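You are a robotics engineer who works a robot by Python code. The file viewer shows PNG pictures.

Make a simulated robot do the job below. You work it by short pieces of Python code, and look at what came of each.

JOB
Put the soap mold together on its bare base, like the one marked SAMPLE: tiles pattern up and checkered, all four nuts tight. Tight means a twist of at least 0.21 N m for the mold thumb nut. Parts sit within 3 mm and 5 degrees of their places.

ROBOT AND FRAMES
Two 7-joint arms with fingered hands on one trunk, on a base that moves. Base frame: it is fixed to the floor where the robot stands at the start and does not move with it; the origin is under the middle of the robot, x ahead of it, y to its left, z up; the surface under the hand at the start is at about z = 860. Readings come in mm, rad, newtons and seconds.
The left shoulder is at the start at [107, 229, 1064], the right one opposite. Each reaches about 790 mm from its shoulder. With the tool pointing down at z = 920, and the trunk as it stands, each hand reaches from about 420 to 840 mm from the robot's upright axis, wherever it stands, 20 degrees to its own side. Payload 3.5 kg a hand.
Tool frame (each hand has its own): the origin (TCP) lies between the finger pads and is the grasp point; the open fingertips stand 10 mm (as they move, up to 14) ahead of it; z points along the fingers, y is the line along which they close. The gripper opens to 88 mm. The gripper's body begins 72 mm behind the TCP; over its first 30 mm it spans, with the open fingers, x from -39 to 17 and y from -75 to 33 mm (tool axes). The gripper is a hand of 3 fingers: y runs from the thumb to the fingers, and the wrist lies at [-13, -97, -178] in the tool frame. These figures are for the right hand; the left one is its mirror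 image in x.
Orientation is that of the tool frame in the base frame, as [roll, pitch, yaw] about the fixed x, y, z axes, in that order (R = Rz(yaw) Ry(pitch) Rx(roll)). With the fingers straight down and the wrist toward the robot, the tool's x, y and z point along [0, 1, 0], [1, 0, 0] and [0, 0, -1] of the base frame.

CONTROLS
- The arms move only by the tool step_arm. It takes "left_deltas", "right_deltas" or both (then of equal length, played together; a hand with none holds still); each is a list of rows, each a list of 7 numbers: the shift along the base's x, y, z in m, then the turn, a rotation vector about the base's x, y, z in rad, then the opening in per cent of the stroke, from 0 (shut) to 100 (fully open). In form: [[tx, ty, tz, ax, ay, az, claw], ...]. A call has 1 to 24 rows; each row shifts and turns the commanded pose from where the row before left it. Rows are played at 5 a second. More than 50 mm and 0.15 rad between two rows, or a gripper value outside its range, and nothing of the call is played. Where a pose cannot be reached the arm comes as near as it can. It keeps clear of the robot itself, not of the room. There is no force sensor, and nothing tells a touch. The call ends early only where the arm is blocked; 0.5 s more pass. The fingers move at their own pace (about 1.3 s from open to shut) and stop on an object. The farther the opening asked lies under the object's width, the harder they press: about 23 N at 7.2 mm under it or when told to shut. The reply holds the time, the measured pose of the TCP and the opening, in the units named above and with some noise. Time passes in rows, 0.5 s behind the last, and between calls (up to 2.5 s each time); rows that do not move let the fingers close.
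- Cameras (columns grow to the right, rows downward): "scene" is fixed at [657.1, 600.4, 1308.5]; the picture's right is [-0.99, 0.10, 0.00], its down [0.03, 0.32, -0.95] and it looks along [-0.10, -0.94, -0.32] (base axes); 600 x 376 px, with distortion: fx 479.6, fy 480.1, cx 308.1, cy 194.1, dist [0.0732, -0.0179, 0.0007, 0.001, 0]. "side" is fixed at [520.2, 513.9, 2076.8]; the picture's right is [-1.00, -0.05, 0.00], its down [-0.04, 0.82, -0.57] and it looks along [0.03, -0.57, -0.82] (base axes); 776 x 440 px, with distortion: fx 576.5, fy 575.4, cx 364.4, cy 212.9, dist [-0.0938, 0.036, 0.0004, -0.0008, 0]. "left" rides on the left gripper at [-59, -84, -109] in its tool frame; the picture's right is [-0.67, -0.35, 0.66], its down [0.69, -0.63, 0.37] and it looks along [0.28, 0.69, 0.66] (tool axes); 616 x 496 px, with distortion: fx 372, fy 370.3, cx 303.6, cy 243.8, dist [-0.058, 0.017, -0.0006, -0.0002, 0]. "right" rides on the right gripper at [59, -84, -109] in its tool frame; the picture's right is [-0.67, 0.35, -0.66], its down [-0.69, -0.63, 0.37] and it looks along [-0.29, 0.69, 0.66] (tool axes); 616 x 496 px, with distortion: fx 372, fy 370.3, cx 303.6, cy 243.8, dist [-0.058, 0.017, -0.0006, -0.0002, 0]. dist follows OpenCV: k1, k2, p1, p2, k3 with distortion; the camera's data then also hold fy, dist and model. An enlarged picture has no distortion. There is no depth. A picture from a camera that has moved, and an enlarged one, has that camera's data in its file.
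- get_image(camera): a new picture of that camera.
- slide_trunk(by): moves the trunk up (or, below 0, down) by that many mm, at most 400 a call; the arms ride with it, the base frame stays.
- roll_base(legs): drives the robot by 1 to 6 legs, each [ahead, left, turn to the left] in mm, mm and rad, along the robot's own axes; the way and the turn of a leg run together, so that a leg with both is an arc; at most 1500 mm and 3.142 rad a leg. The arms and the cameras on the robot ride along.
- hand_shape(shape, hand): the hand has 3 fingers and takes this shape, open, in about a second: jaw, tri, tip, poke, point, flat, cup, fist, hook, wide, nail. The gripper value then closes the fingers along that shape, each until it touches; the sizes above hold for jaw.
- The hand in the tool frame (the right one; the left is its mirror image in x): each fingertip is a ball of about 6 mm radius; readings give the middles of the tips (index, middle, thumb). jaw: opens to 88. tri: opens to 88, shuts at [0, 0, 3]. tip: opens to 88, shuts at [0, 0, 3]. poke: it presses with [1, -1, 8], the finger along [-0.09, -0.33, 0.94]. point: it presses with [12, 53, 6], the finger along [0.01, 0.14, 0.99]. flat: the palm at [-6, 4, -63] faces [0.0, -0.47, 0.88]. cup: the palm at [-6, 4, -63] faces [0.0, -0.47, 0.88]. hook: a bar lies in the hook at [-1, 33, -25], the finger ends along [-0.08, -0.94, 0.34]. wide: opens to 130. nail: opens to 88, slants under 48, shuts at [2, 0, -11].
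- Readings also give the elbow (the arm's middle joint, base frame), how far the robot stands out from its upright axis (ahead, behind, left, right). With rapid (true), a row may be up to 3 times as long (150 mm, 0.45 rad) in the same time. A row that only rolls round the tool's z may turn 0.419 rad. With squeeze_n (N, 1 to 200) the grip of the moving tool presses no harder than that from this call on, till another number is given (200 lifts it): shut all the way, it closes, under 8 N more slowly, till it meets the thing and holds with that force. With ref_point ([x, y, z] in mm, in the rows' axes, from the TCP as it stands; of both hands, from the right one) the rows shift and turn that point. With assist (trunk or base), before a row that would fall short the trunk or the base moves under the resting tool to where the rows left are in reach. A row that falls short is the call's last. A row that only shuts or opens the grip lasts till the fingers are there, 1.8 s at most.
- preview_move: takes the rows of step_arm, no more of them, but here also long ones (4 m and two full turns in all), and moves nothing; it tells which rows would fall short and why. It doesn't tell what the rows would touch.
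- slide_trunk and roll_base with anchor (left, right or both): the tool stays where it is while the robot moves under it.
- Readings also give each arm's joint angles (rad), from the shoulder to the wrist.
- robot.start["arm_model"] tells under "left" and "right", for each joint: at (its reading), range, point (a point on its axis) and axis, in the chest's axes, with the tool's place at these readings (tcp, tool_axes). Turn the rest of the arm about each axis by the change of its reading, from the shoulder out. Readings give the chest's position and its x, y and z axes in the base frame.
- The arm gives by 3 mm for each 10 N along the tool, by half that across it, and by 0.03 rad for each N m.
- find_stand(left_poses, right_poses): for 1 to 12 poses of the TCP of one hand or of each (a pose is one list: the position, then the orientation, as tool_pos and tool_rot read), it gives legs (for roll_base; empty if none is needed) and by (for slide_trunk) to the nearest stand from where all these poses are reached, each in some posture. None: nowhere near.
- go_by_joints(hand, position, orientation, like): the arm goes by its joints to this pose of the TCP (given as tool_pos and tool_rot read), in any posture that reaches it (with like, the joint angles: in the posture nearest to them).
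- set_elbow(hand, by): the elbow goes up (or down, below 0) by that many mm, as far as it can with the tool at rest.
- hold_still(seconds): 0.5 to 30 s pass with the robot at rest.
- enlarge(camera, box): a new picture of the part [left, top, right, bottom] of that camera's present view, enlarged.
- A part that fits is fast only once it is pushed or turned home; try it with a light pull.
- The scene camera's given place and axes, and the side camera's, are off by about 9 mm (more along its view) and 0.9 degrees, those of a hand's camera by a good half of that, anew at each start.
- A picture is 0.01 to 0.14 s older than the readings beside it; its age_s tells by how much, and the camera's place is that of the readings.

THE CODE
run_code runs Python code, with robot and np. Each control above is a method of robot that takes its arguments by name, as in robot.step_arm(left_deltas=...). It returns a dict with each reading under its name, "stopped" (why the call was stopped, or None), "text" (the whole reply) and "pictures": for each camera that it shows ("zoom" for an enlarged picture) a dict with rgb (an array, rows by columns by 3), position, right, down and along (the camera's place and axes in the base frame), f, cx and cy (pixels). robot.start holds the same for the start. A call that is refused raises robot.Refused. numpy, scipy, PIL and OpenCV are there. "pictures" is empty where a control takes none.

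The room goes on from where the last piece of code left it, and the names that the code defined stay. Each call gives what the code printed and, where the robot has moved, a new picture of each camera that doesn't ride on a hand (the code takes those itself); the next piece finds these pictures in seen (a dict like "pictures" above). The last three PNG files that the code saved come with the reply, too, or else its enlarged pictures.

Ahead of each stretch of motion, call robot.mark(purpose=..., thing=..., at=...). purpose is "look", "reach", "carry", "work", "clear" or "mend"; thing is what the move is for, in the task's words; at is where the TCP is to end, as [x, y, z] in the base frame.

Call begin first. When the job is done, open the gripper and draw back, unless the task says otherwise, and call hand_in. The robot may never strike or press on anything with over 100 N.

Request:
begin()

```text
The code runs in /workdir/runs/start0.
t: 0.0
left_tool_pos: [397.2, -78.7, 1274.9]
left_tool_rot: [-3.138, -0.002, 1.572]
left_width: 87.7
left_shape: jaw
left_fingertips: [[-4.6, 48.4, 2.4], [9.7, 49.9, 2.6], [0.9, -50.1, 0.3]]
left_joint angles: [2.964, 0.562, -1.51, 1.147, -1.901, 2.178, -2.681]
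left_elbow: [239.5, 189.8, 1333.3]
right_tool_pos: [358.9, -431.0, 1149.7]
right_tool_rot: [-3.141, -0.001, 1.57]
right_width: 87.3
right_shape: jaw
right_fingertips: [[4.9, 48.3, 1.9], [-9.3, 50.7, 1.9], [0.2, -50.2, 1.3]]
right_joint angles: [-0.368, 1.726, 1.63, 1.854, 2.67, -2.337, 1.304]
right_elbow: [101.7, -531.4, 1109.3]
trunk travel left (down, up): [-125.0, 330.0]
robot x, y, heading: [2.7, -0.5, 0.006]
stands out: [462.0, 238.0, 284.0, 600.0]
chest position: [58.4, -2.1, 1038.4]
chest axes: [[0.9588, 0.0005, -0.2841], [0.0, 1.0, 0.0019], [0.2841, -0.0019, 0.9588]]
at 0 s; pictures: scene, side
```

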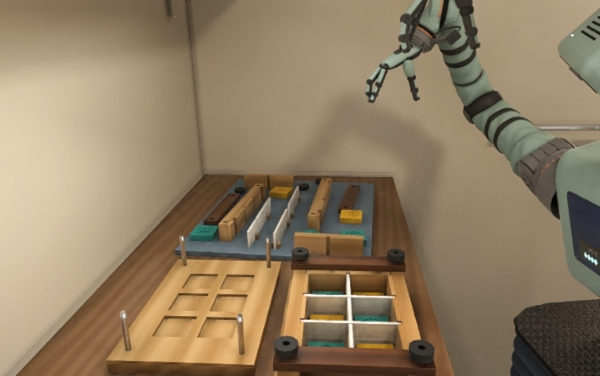

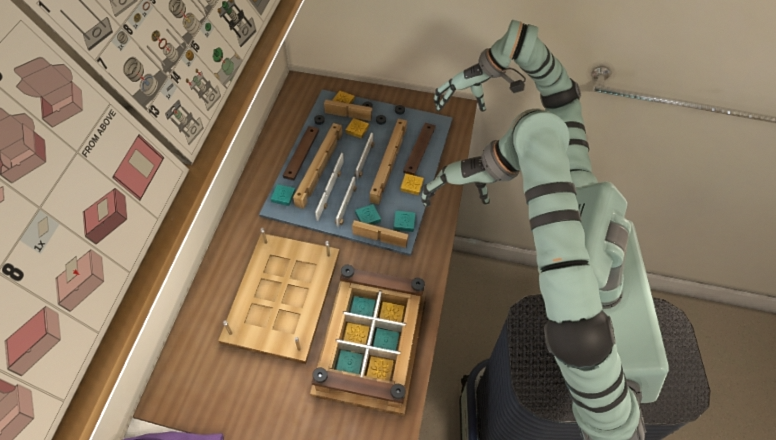

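```python
from PIL import Image
import cv2, json
def save(p,name):
    Image.fromarray(p['rgb']).save(name)
def zoom(cam,box,name):
    r=robot.enlarge(camera=cam,box=box)
    p=r['pictures']['zoom']
    save(p,name)
    return p
print(robot.start.keys())
print(robot.start['arm_model'])
z1=zoom('side',[250,70,470,270],'a1.png')
z2=zoom('side',[290,250,450,420],'a2.png')
z3=zoom('side',[200,215,360,375],'a3.png')
print({k:(v if k!='rgb' else v.shape) for k,v in z1.items()})
```

```text
dict_keys(['stopped', 'text', 't', 'left_tool_pos', 'left_tool_rot', 'left_width', 'left_shape', 'left_fingertips', 'left_joint angles', 'left_elbow', 'right_tool_pos', 'right_tool_rot', 'right_width', 'right_shape', 'right_fingertips', 'right_joint angles', 'right_elbow', 'trunk travel left (down, up)', 'robot x, y, heading', 'stands out', 'chest position', 'chest axes', 'pictures', 'arm_model'])
{'left': {'at': [2.96409, 0.56165, -1.50919, 1.14738, -1.90101, 2.17817, -2.68135], 'range': [[-1.15192, 2.96706], [-0.40143, 2.56563], [-2.56563, 2.56563], [0.03491, 2.51327], [-2.86234, 2.86234], [-2.86234, 2.86234], [-3.00197, 3.00197]], 'point': [[36.9, 175.0, 0.2], [40.3, 230.8, 37.9], [55.5, 227.9, 126.9], [90.4, 192.2, 333.7], [100.0, 118.7, 394.6], [110.7, -61.0, 468.0], [154.9, -61.1, 435.3]], 'axis': [[0.0003, -0.9559, -0.2937], [-0.9848, -0.0513, 0.166], [-0.1677, 0.0321, -0.9853], [0.9857, -0.0102, -0.1681], [-0.0549, 0.9244, -0.3776], [-0.1737, 0.7776, 0.6043], [-0.8049, 0.0023, 0.5934]], 'slides': [False, False, False, False, False, False, False], 'tcp': [254.3, -74.2, 325.3], 'tool_axes': [[0.0008, 1.0, -0.0027], [0.9583, 0.0, 0.2858], [0.2858, -0.0029, -0.9583]]}, 'right': {'at': [-0.36774, 1.72543, 1.62961, 1.85284, 2.67018, -2.337, 1.30376], 'range': [[-1.15192, 2.96706], [-0.40143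, 2.56563], [-2.56563, 2.56563], [0.03491, 2.51327], [-2.86234, 2.86234], [-2.86234, 2.86234], [-3.00197, 3.00197]], 'point': [[36.7, -171.0, 0.9], [29.5, -238.0, 2.3], [24.7, -327.0, 17.2], [22.1, -530.5, 79.2], [50.5, -519.1, 170.1], [109.0, -439.3, 337.4], [153.3, -439.4, 304.8]], 'axis': [[-0.0014, -0.9548, 0.2973], [-0.934, 0.1074, 0.3406], [-0.0531, -0.9849, 0.165], [-0.9532, 0.0992, 0.2857], [0.3007, 0.4106, 0.8608], [0.8983, -0.2277, 0.3758], [0.8047, -0.0017, -0.5937]], 'slides': [False, False, False, False, False, False, False], 'tcp': [252.6, -427.0, 194.6], 'tool_axes': [[0.0002, 1.0, -0.0026], [0.9584, 0.0006, 0.2854], [0.2854, -0.0026, -0.9584]]}}
{'position': array([ 520.2,  513.9, 2076.8]), 'right': array([-0.9989, -0.0465,  0.    ]), 'down': array([-0.0382,  0.8208, -0.5699]), 'along': array([ 0.0265, -0.5693, -0.8217]), 'f': 1262.8, 'cx': 397.5, 'cy': 316.6, 'age_s': 0.045, 'rgb': (443, 776, 3)}
at 0 s; pictures: a1.png, a2.png, a3.png
```

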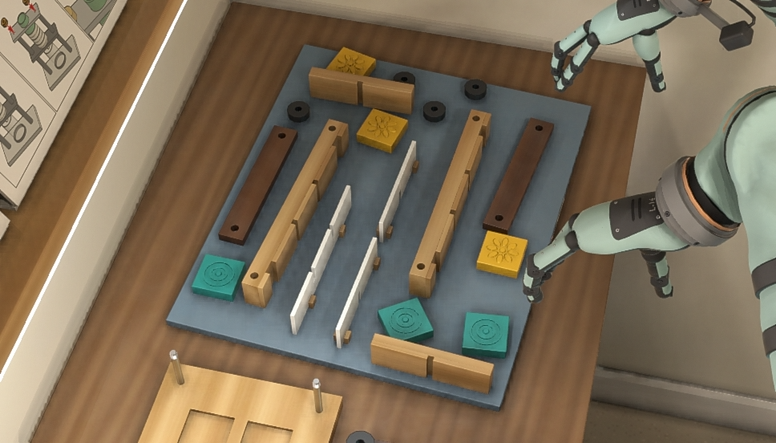

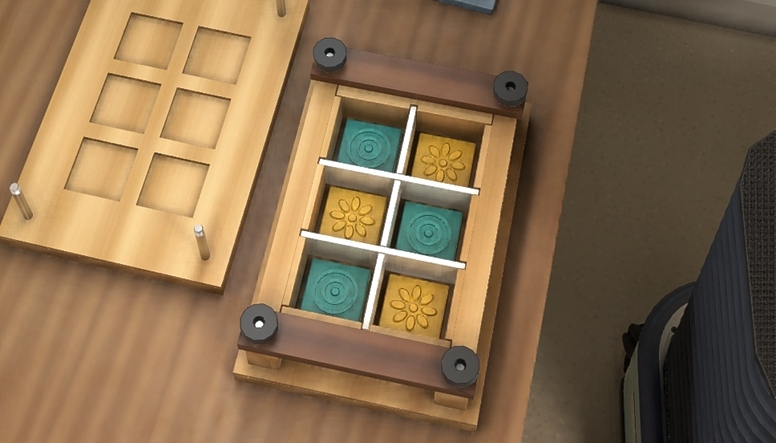

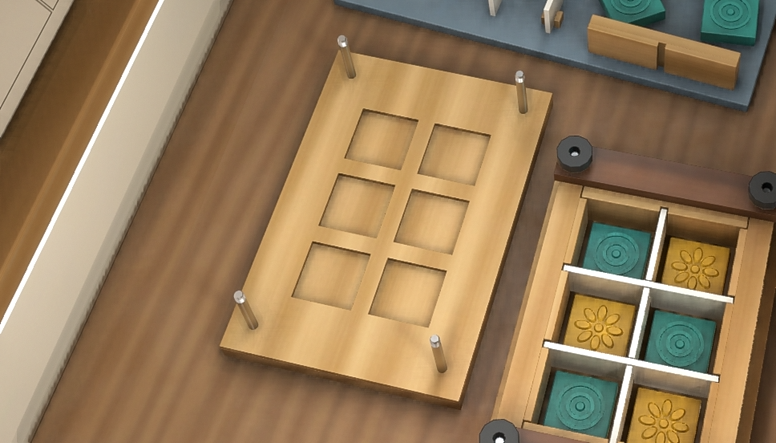

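```python
z4=zoom('scene',[170,160,390,280],'a1.png')
z5=zoom('scene',[260,230,450,376],'a2.png')
z6=zoom('scene',[100,225,290,376],'a3.png')
```

```text
at 0 s; pictures: a1.png, a2.png, a3.png
```

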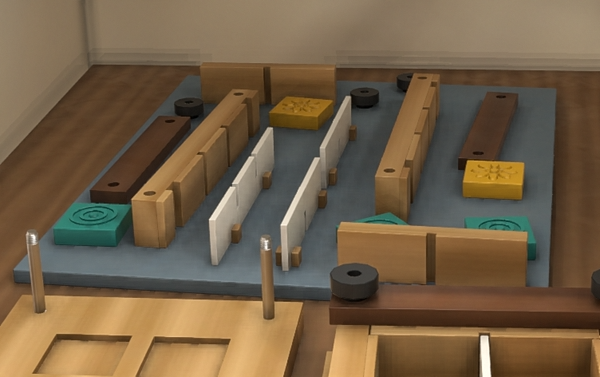

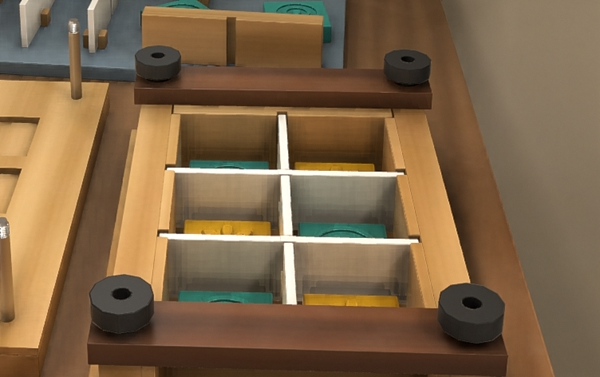

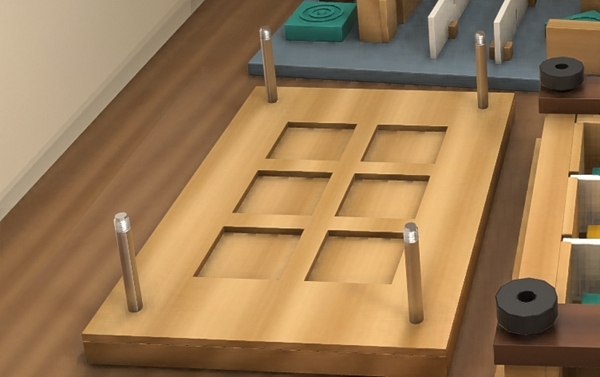

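```python
pl=robot.get_image(camera='left')['pictures']['left']
pr=robot.get_image(camera='right')['pictures']['right']
save(pl,'a1.png');save(pr,'a2.png')
print({k:(v if k!='rgb' else v.shape) for k,v in pl.items()})
print({k:(v if k!='rgb' else v.shape) for k,v in pr.items()})
z=zoom('side',[0,0,300,440],'a3.png')
```

```text
{'position': array([ 312.8, -138.6, 1384.1]), 'right': array([-0.3491, -0.6687, -0.6564]), 'down': array([-0.6298,  0.6862, -0.364 ]), 'along': array([ 0.6939,  0.2863, -0.6607]), 'f': 372.0, 'cx': 303.6, 'cy': 243.8, 'fy': 370.3, 'dist': array([-0.058 ,  0.017 , -0.0006, -0.0002,  0.    ]), 'model': 'radial', 'age_s': 0.036, 'rgb': (496, 616, 3)}
{'position': array([ 275.5, -373.2, 1258.8]), 'right': array([ 0.3504, -0.6701,  0.6543]), 'down': array([-0.6299, -0.6856, -0.3648]), 'along': array([ 0.6931, -0.2843, -0.6624]), 'f': 372.0, 'cx': 303.6, 'cy': 243.8, 'fy': 370.3, 'dist': array([-0.058 ,  0.017 , -0.0006, -0.0002,  0.    ]), 'model': 'radial', 'age_s': 0.05, 'rgb': (496, 616, 3)}
at 0 s; pictures: a1.png, a2.png, a3.png
```

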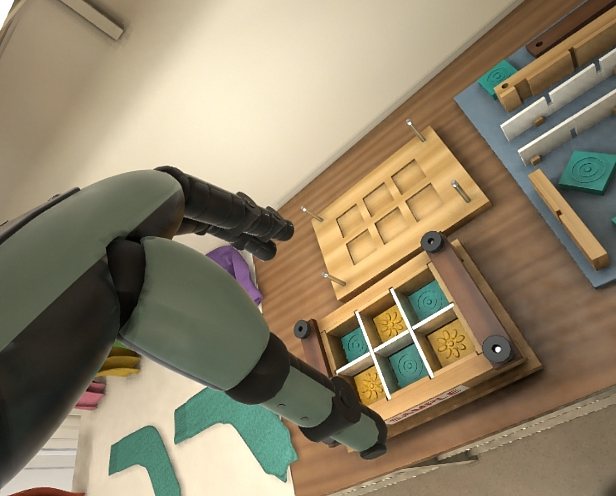

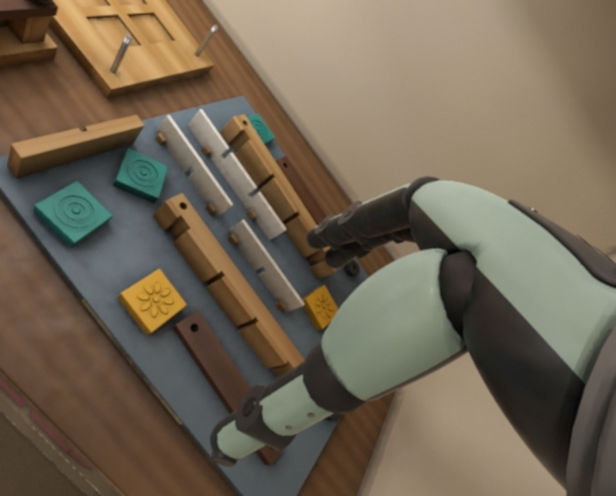

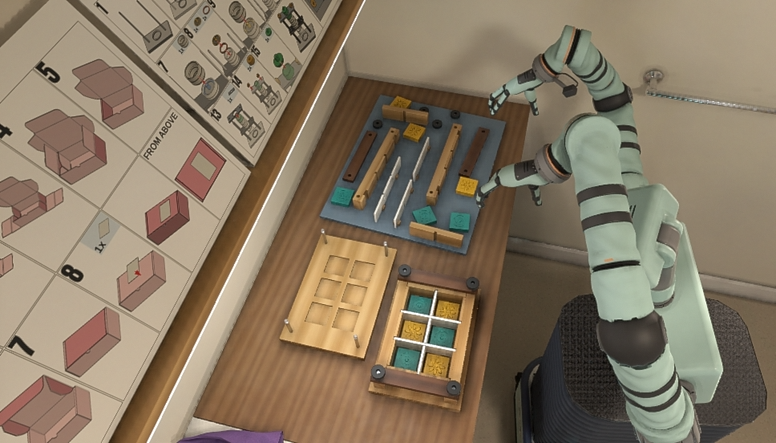

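```python
za=zoom('left',[280,220,550,440],'a1.png')
zb=zoom('left',[440,0,616,180],'a2.png')
zc=zoom('right',[130,90,350,330],'a3.png')
for z in (za,zb,zc): print({k:(v if k!='rgb' else v.shape) for k,v in z.items()})
```

```text
{'position': array([ 312.8, -138.6, 1384.1]), 'right': array([-0.3491, -0.6687, -0.6564]), 'down': array([-0.6298,  0.6862, -0.364 ]), 'along': array([ 0.6939,  0.2863, -0.6607]), 'f': 813.3, 'cx': 54.8, 'cy': 53.2, 'age_s': 0.036, 'rgb': (500, 616, 3)}
{'position': array([ 312.8, -138.6, 1384.1]), 'right': array([-0.3491, -0.6687, -0.6564]), 'down': array([-0.6298,  0.6862, -0.364 ]), 'along': array([ 0.6939,  0.2863, -0.6607]), 'f': 971.6, 'cx': -247.9, 'cy': 669.3, 'age_s': 0.036, 'rgb': (500, 616, 3)}
{'position': array([ 275.5, -373.2, 1258.8]), 'right': array([ 0.3504, -0.6701,  0.6543]), 'down': array([-0.6299, -0.6856, -0.3648]), 'along': array([ 0.6931, -0.2843, -0.6624]), 'f': 758.5, 'cx': 440.6, 'cy': 321.1, 'age_s': 0.05, 'rgb': (500, 616, 3)}
at 0 s; pictures: a1.png, a2.png, a3.png
```

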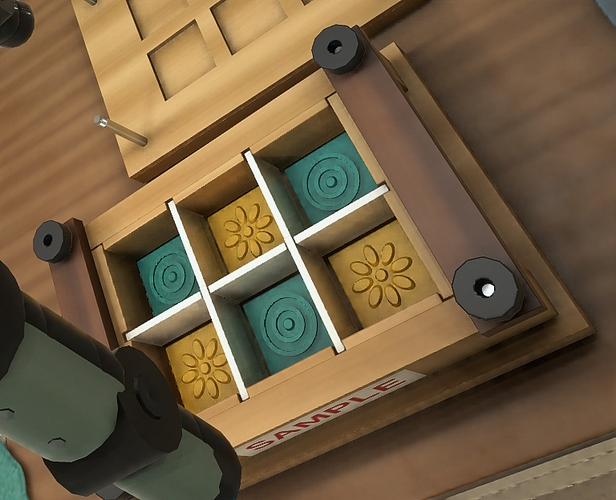

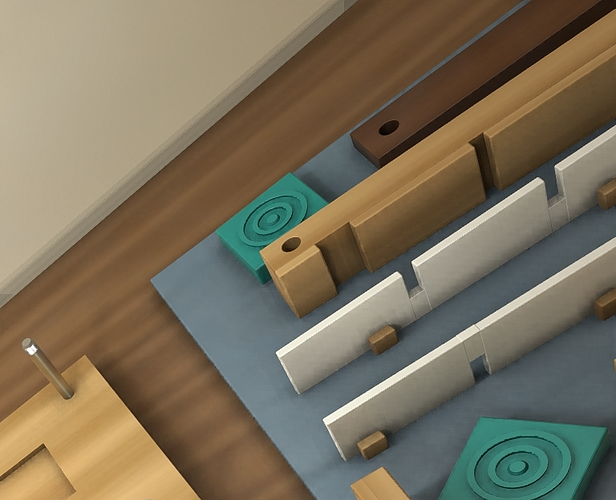

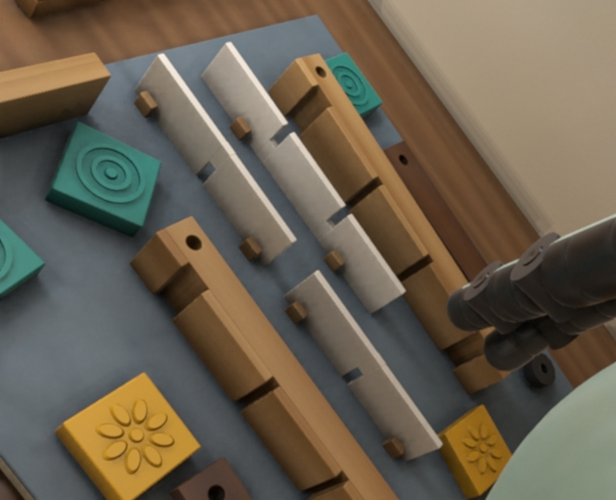

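```python
za=zoom('side',[265,150,395,240],'a1.png')
zb=zoom('side',[290,85,420,175],'a2.png')
zc=zoom('side',[340,165,445,260],'a3.png')
for z in (za,zb,zc): print({k:(v if k!='rgb' else v.shape) for k,v in z.items()})
```

```text
{'position': array([ 520.2,  513.9, 2076.8]), 'right': array([-0.9989, -0.0465,  0.    ]), 'down': array([-0.0382,  0.8208, -0.5699]), 'along': array([ 0.0265, -0.5693, -0.8217]), 'f': 2819.8, 'cx': 557.0, 'cy': 309.2, 'age_s': 0.045, 'rgb': (443, 776, 3)}
{'position': array([ 520.2,  513.9, 2076.8]), 'right': array([-0.9989, -0.0465,  0.    ]), 'down': array([-0.0382,  0.8208, -0.5699]), 'along': array([ 0.0265, -0.5693, -0.8217]), 'f': 2805.8, 'cx': 433.9, 'cy': 627.4, 'age_s': 0.045, 'rgb': (443, 776, 3)}
{'position': array([ 520.2,  513.9, 2076.8]), 'right': array([-0.9989, -0.0465,  0.    ]), 'down': array([-0.0382,  0.8208, -0.5699]), 'along': array([ 0.0265, -0.5693, -0.8217]), 'f': 2672.8, 'cx': 257.2, 'cy': 223.1, 'age_s': 0.045, 'rgb': (443, 776, 3)}
at 0 s; pictures: a1.png, a2.png, a3.png
```

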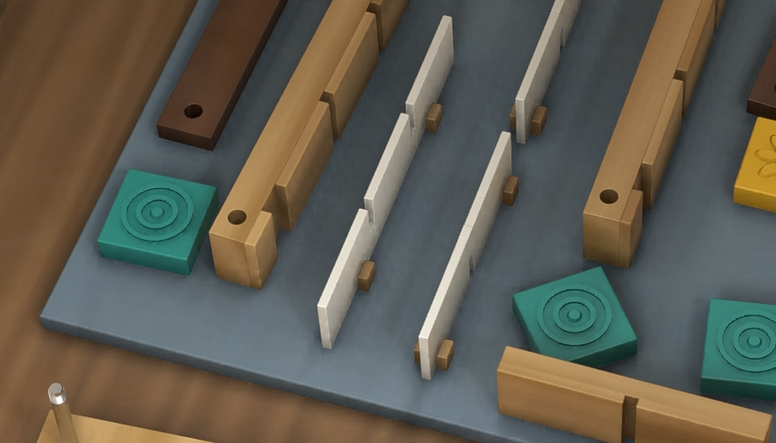

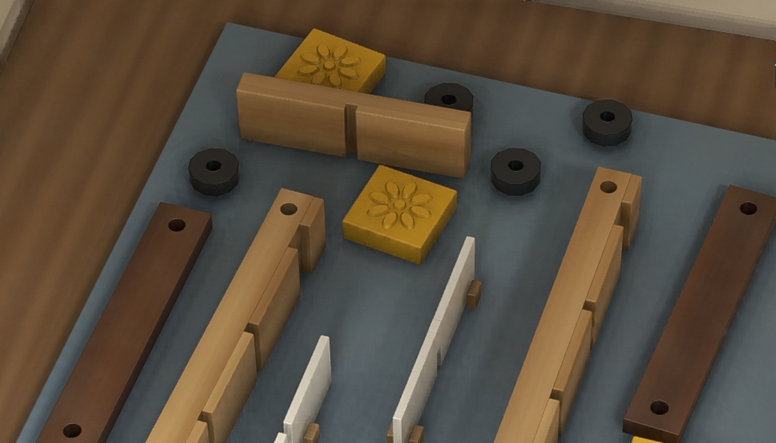

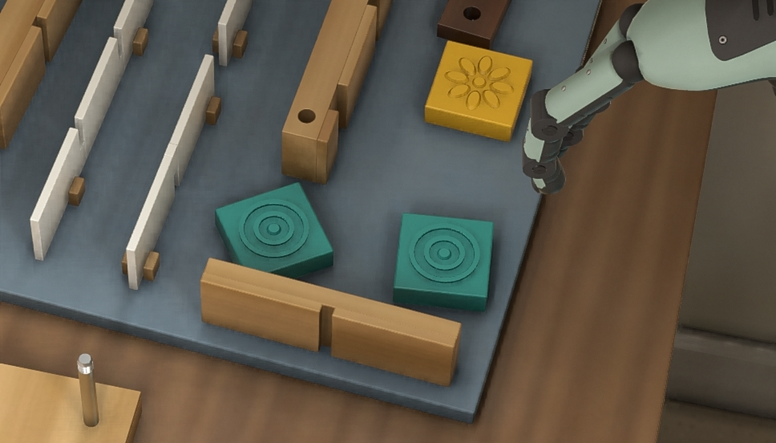

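```python
import pickle, time
SZ={'scene':(600,376),'side':(776,440),'left':(616,496),'right':(616,496)}
F0={'scene':480.,'side':576.,'left':372.,'right':372.}
def mosaic(cam,box=None,mag=4.0):
    W,H=SZ[cam]
    if box is None: box=[0,0,W,H]
    bw,bh=W/mag,H/mag
    nx=max(1,int(np.ceil((box[2]-box[0]-bw*0.15)/(bw*0.85)))); ny=max(1,int(np.ceil((box[3]-box[1]-bh*0.15)/(bh*0.85))))
    xs=np.linspace(box[0],box[2]-bw,nx) if nx>1 else [(box[0]+box[2]-bw)/2]
    ys=np.linspace(box[1],box[3]-bh,ny) if ny>1 else [(box[1]+box[3]-bh)/2]
    tiles=[]
    for y in ys:
        for x in xs:
            b=[int(max(0,round(x))),int(max(0,round(y))),int(min(W,round(x+bw))),int(min(H,round(y+bh)))]
            r=robot.enlarge(camera=cam,box=b)
            tiles.append(r['pictures']['zoom'])
    F=F0[cam]*mag
    ex=[]
    for t in tiles:
        h,w=t['rgb'].shape[:2]
        ex.append([(-t['cx'])/t['f'],(-t['cy'])/t['f'],(w-1-t['cx'])/t['f'],(h-1-t['cy'])/t['f']])
    ex=np.array(ex); u0,v0=ex[:,0].min(),ex[:,1].min(); u1,v1=ex[:,2].max(),ex[:,3].max()
    CW,CH=int((u1-u0)*F)+1,int((v1-v0)*F)+1; cx,cy=-u0*F,-v0*F
    acc=np.zeros((CH,CW,3),np.float32); wt=np.zeros((CH,CW),np.float32)
    for t in tiles:
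        h,w=t['rgb'].shape[:2]; s=F/t['f']
        M=np.array([[s,0,cx-s*t['cx']],[0,s,cy-s*t['cy']]])
        wx=np.minimum(np.arange(w),np.arange(w)[::-1]).astype(np.float32); wy=np.minimum(np.arange(h),np.arange(h)[::-1]).astype(np.float32)
        ww=(np.minimum(wx[None,:],wy[:,None])/50.).clip(0,1)**2+1e-4
        im=cv2.warpAffine(t['rgb'].astype(np.float32),M,(CW,CH),flags=cv2.INTER_CUBIC,borderMode=cv2.BORDER_REPLICATE)
        w2=cv2.warpAffine(ww,M,(CW,CH),flags=cv2.INTER_LINEAR)
        acc+=im*w2[...,None]; wt+=w2
    rgb=(acc/np.maximum(wt,1e-6)[...,None]).clip(0,255).astype(np.uint8)
    P={k:np.mean([t[k] for t in tiles],axis=0) for k in ('position','right','down','along')}
    P.update(rgb=rgb,f=F,cx=cx,cy=cy,cam=cam,n=len(tiles),spread=np.std([t['position'] for t in tiles],axis=0))
    return P
t0=time.time()
M={}
M['side0']=mosaic('side',[200,70,470,420],6)
print(time.time()-t0)
M['scene0']=mosaic('scene',[95,160,450,376],6)
M['left0']=mosaic('left',[280,0,616,460],5)
M['right0']=mosaic('right',[0,0,400,496],5)
for k,v in M.items(): print(k,v['rgb'].shape,v['n'],v['spread'],v['cx'],v['cy'])
print(time.time()-t0)
pickle.dump(M,open('M0.pkl','wb'))
save(M['side0'],'a1.png');save(M['scene0'],'a2.png');save(M['left0'],'a3.png')
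```

```text
23.62382936477661
side0 (2136, 1656, 3) 18 [0.00000000e+00 1.13686838e-13 0.00000000e+00] 1008.6973991031389 869.276955602537
scene0 (1286, 2120, 3) 16 [1.13686838e-13 1.13686838e-13 0.00000000e+00] 1270.726571458355 204.48160535117057
left0 (2425, 1763, 3) 24 [1.13686838e-13 5.68434189e-14 4.54747351e-13] 126.70669434936313 1283.825589540042
right0 (2610, 2094, 3) 24 [0.00000000e+00 0.00000000e+00 4.54747351e-13] 1591.0464302379842 1280.9872667015522
113.37059211730957
at 0 s; pictures: none, as the robot has not moved
```

View /workdir/runs/start0/a1.png

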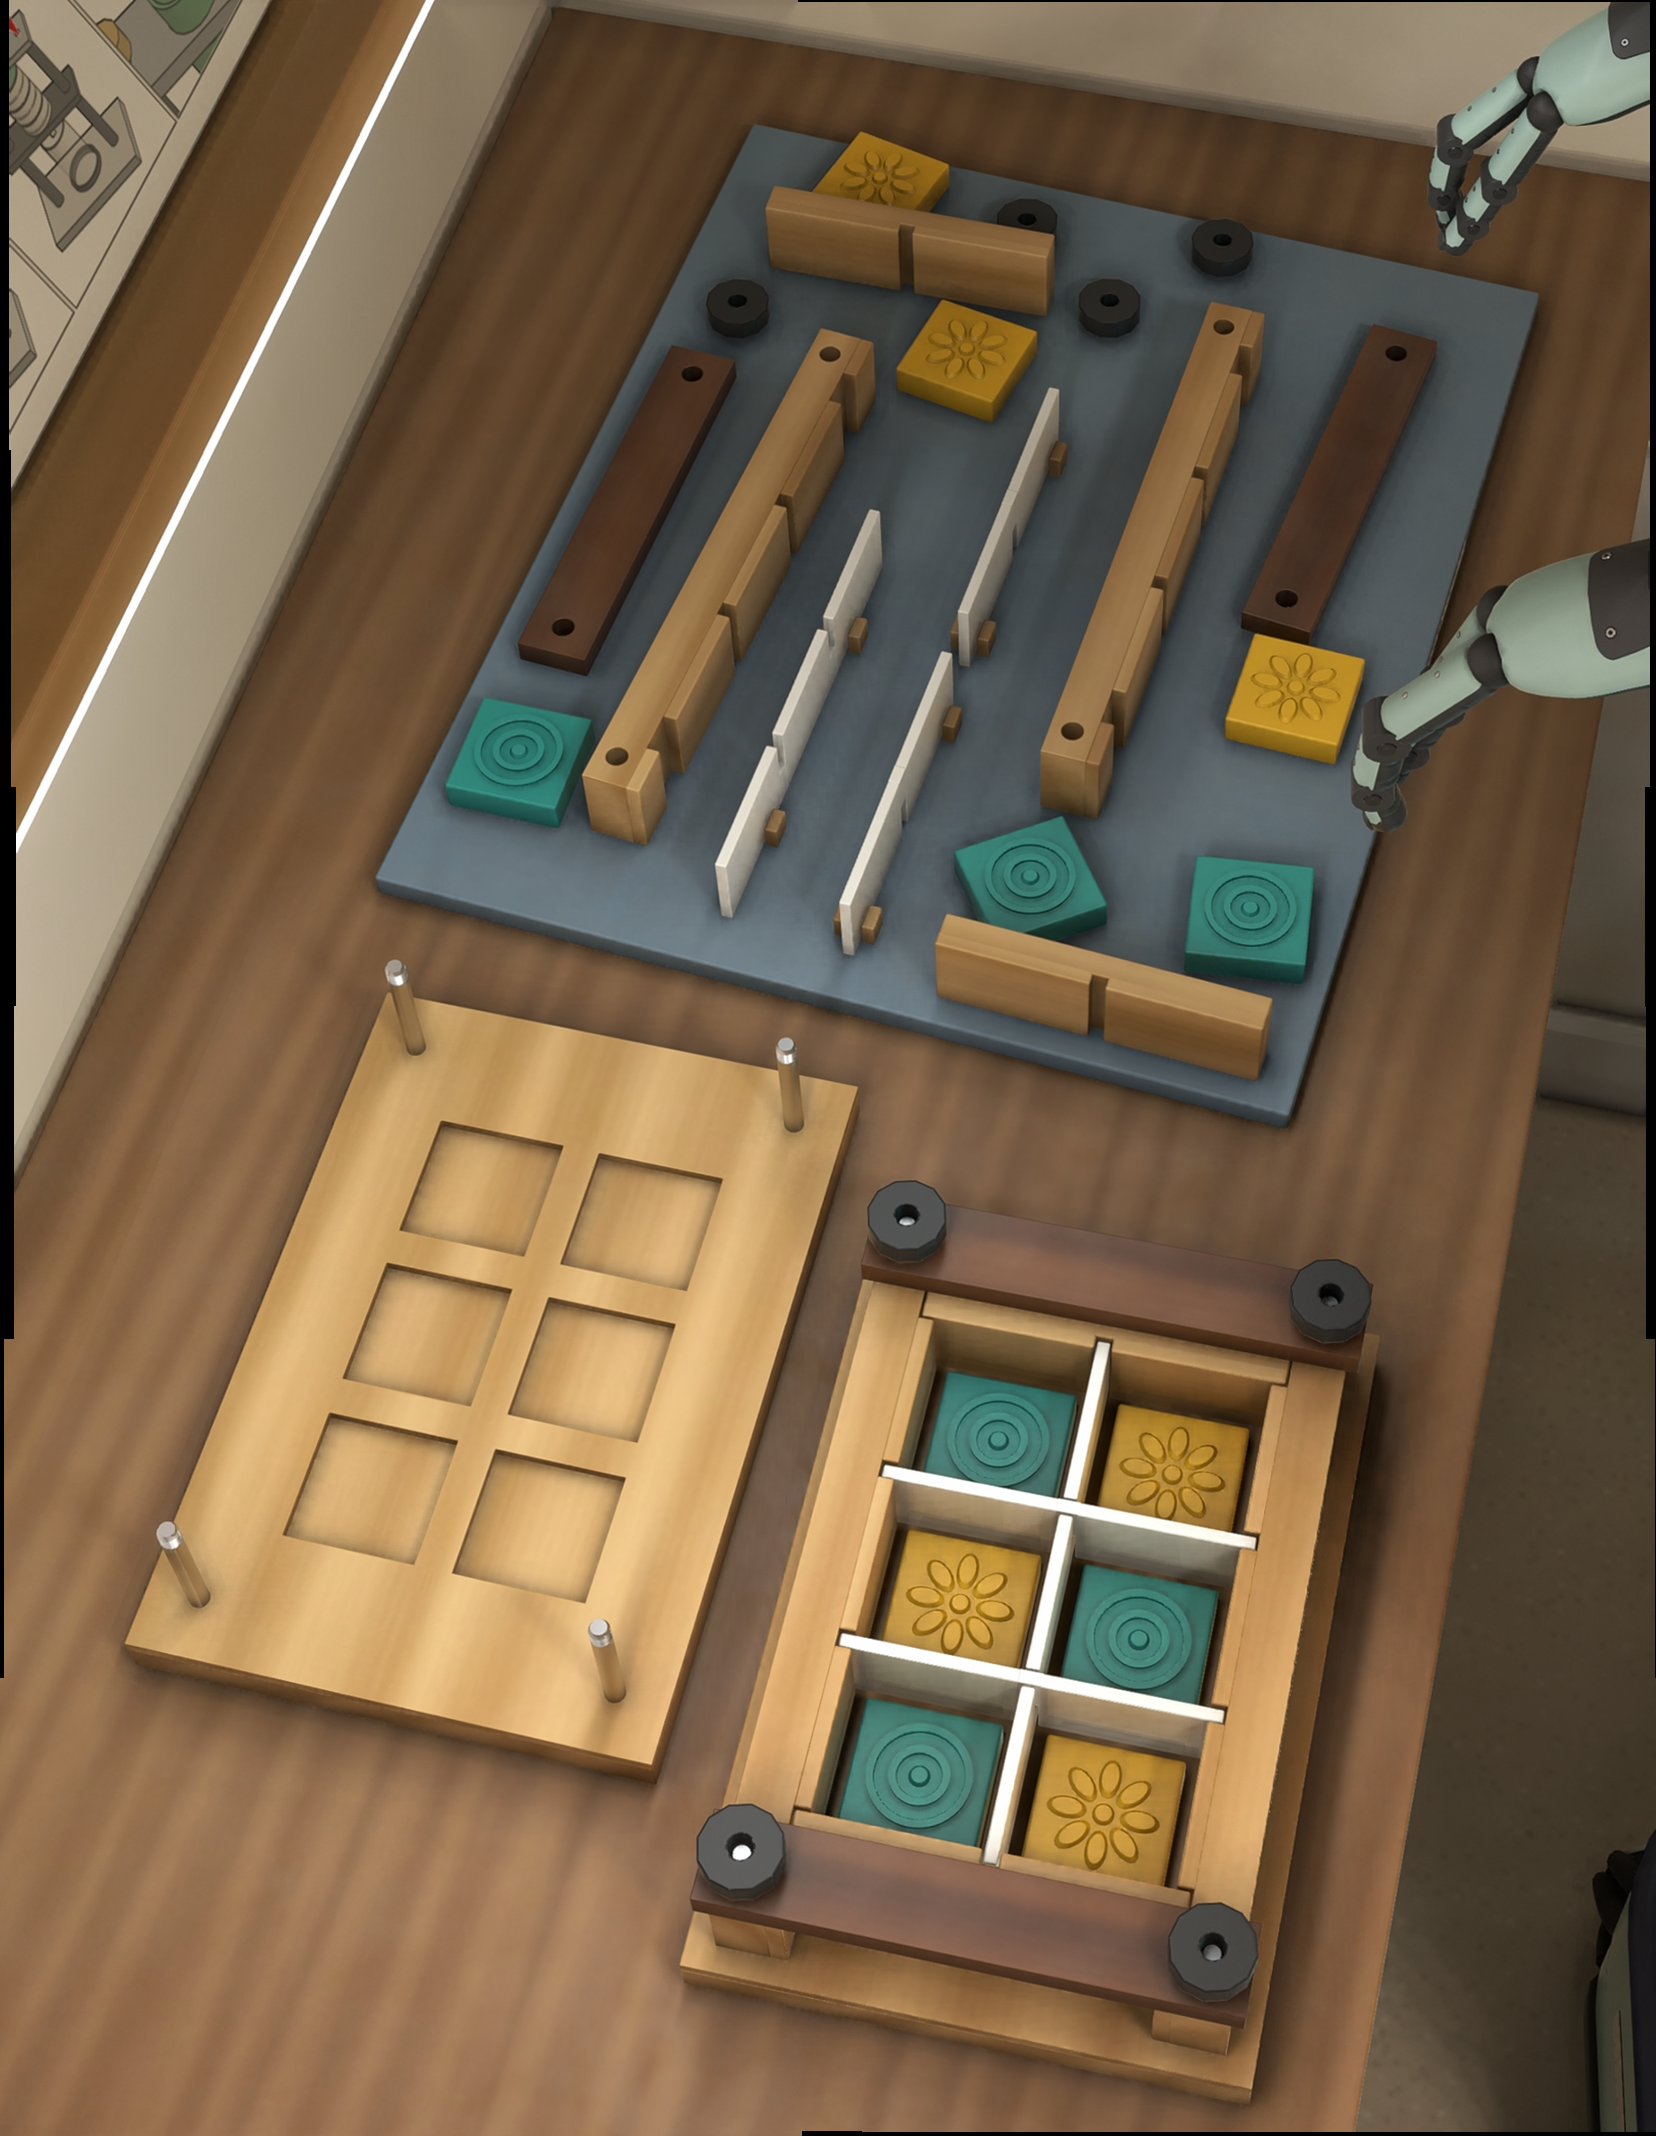

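View /workdir/runs/start0/a3.png

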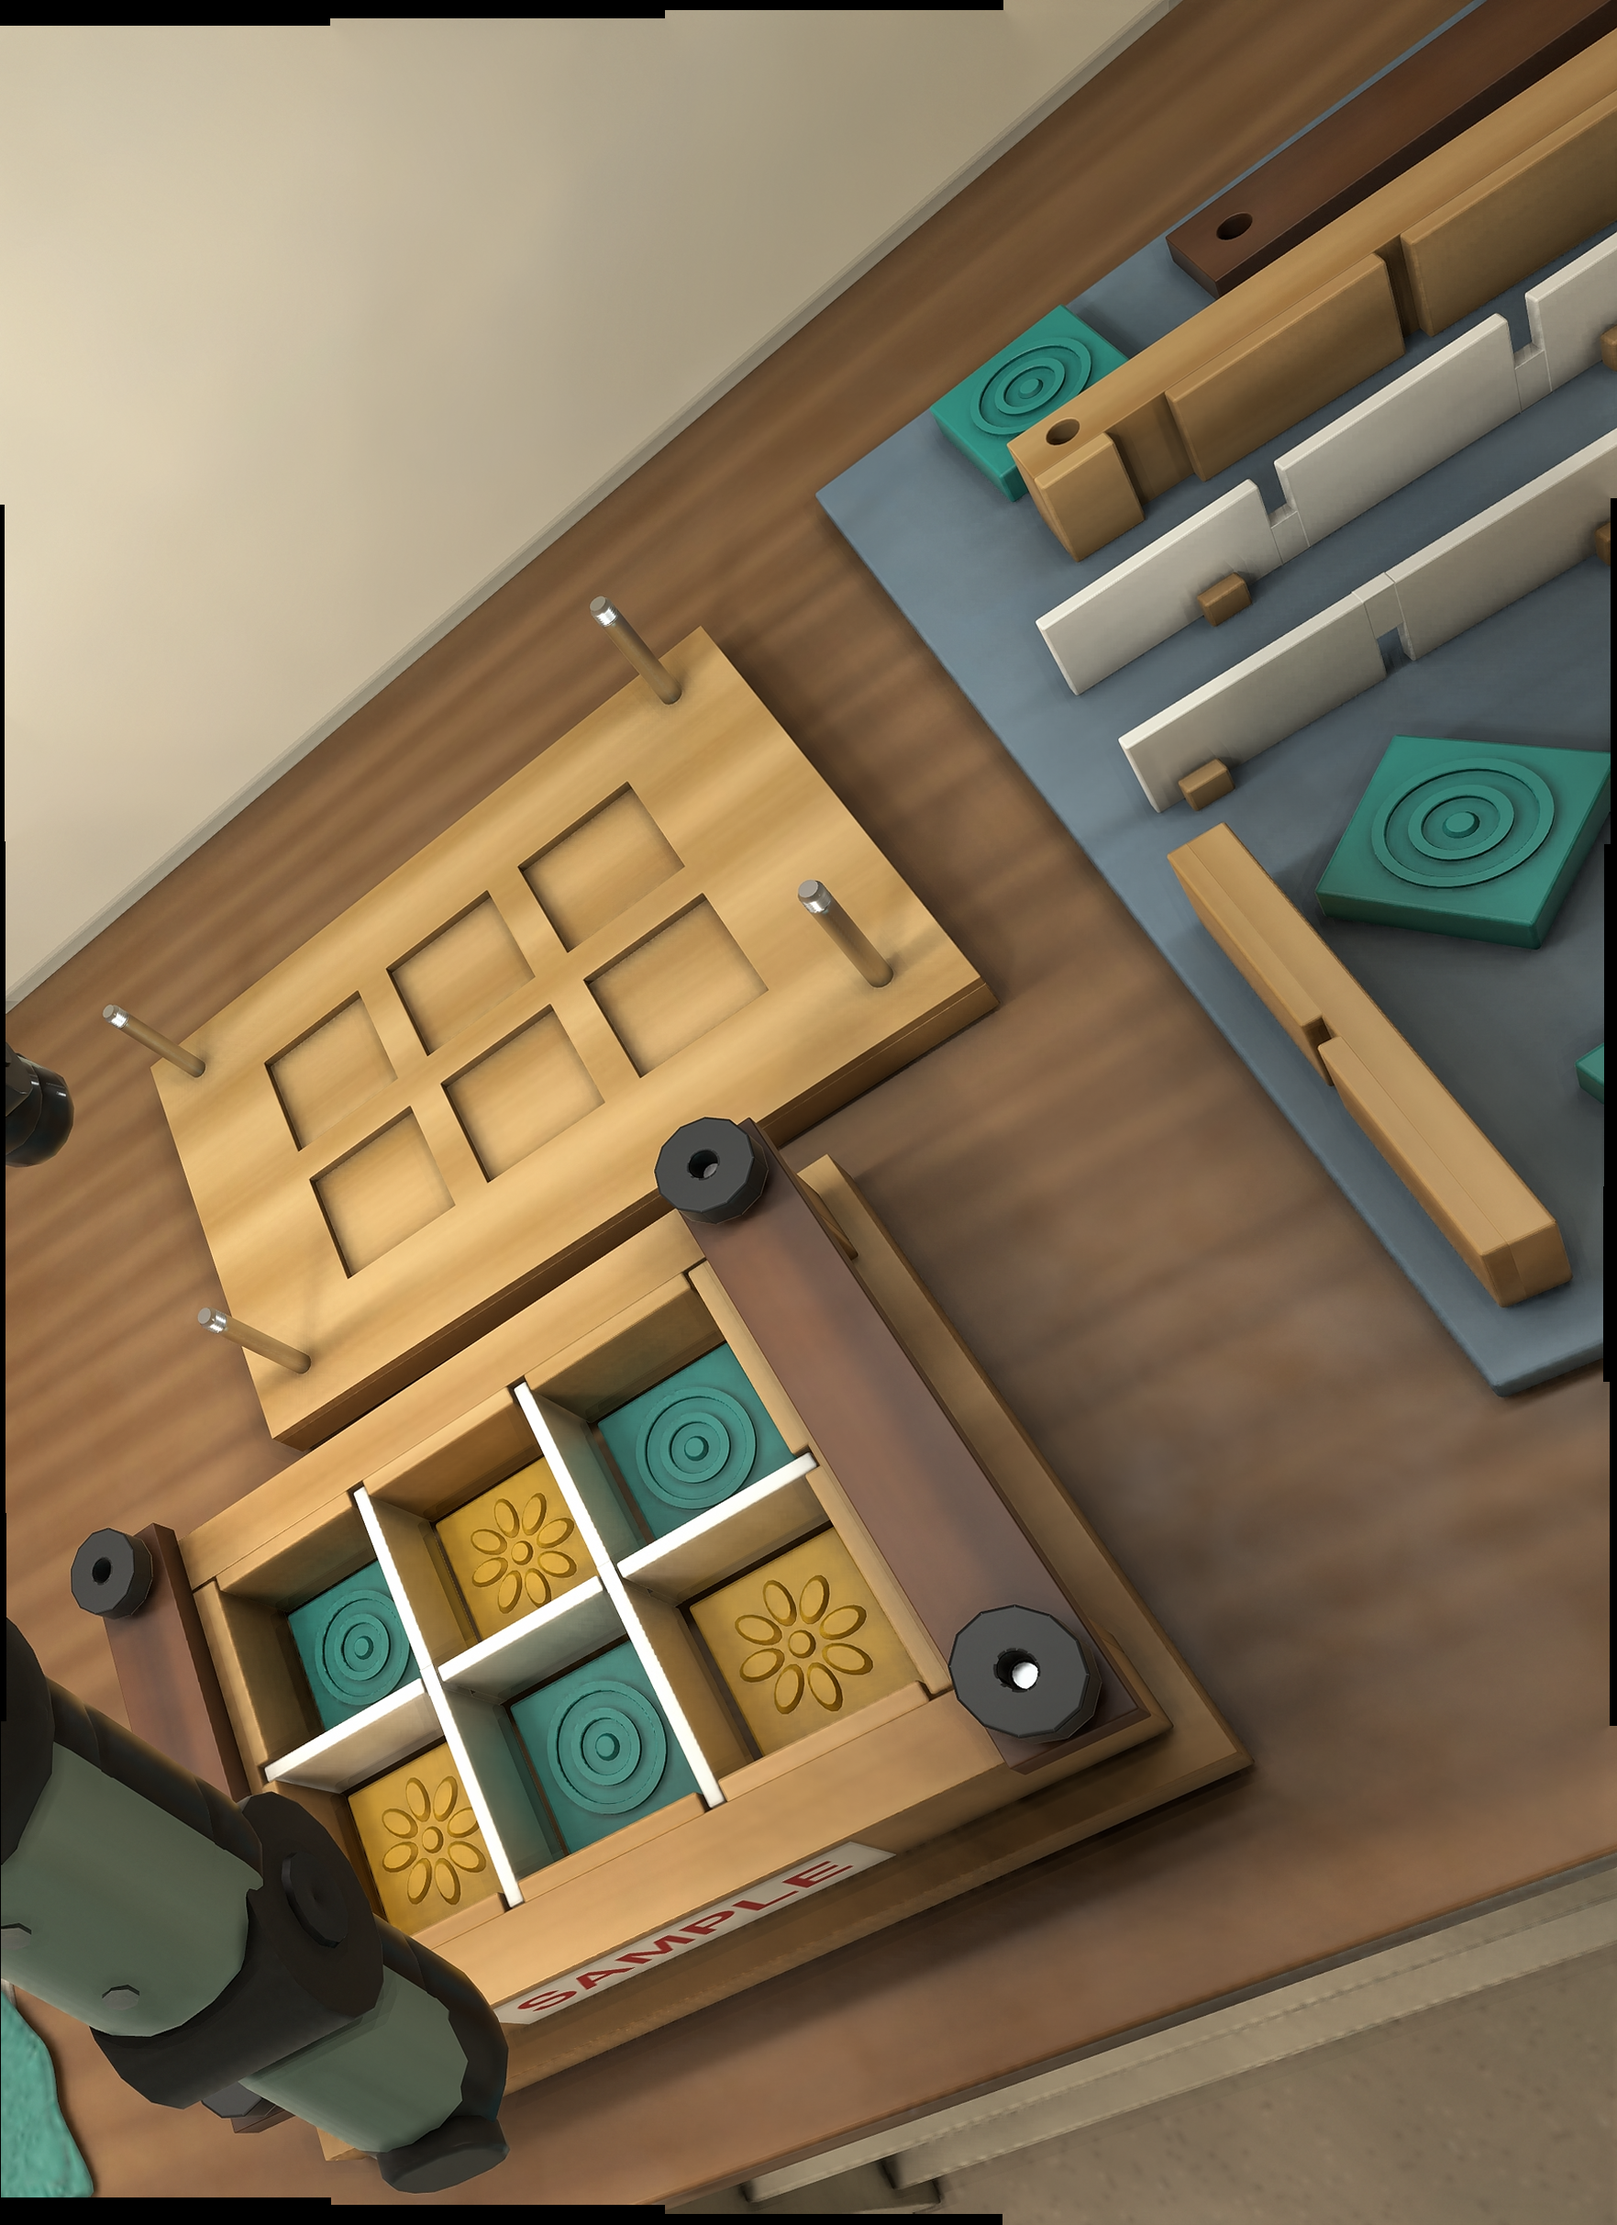

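```python
Image.fromarray(M['right0']['rgb'][:2250,:1650]).save('v1.png')
Image.fromarray(M['scene0']['rgb'][:,:2000]).save('v2.png')
```

```text
at 0 s; pictures: v2.png
```

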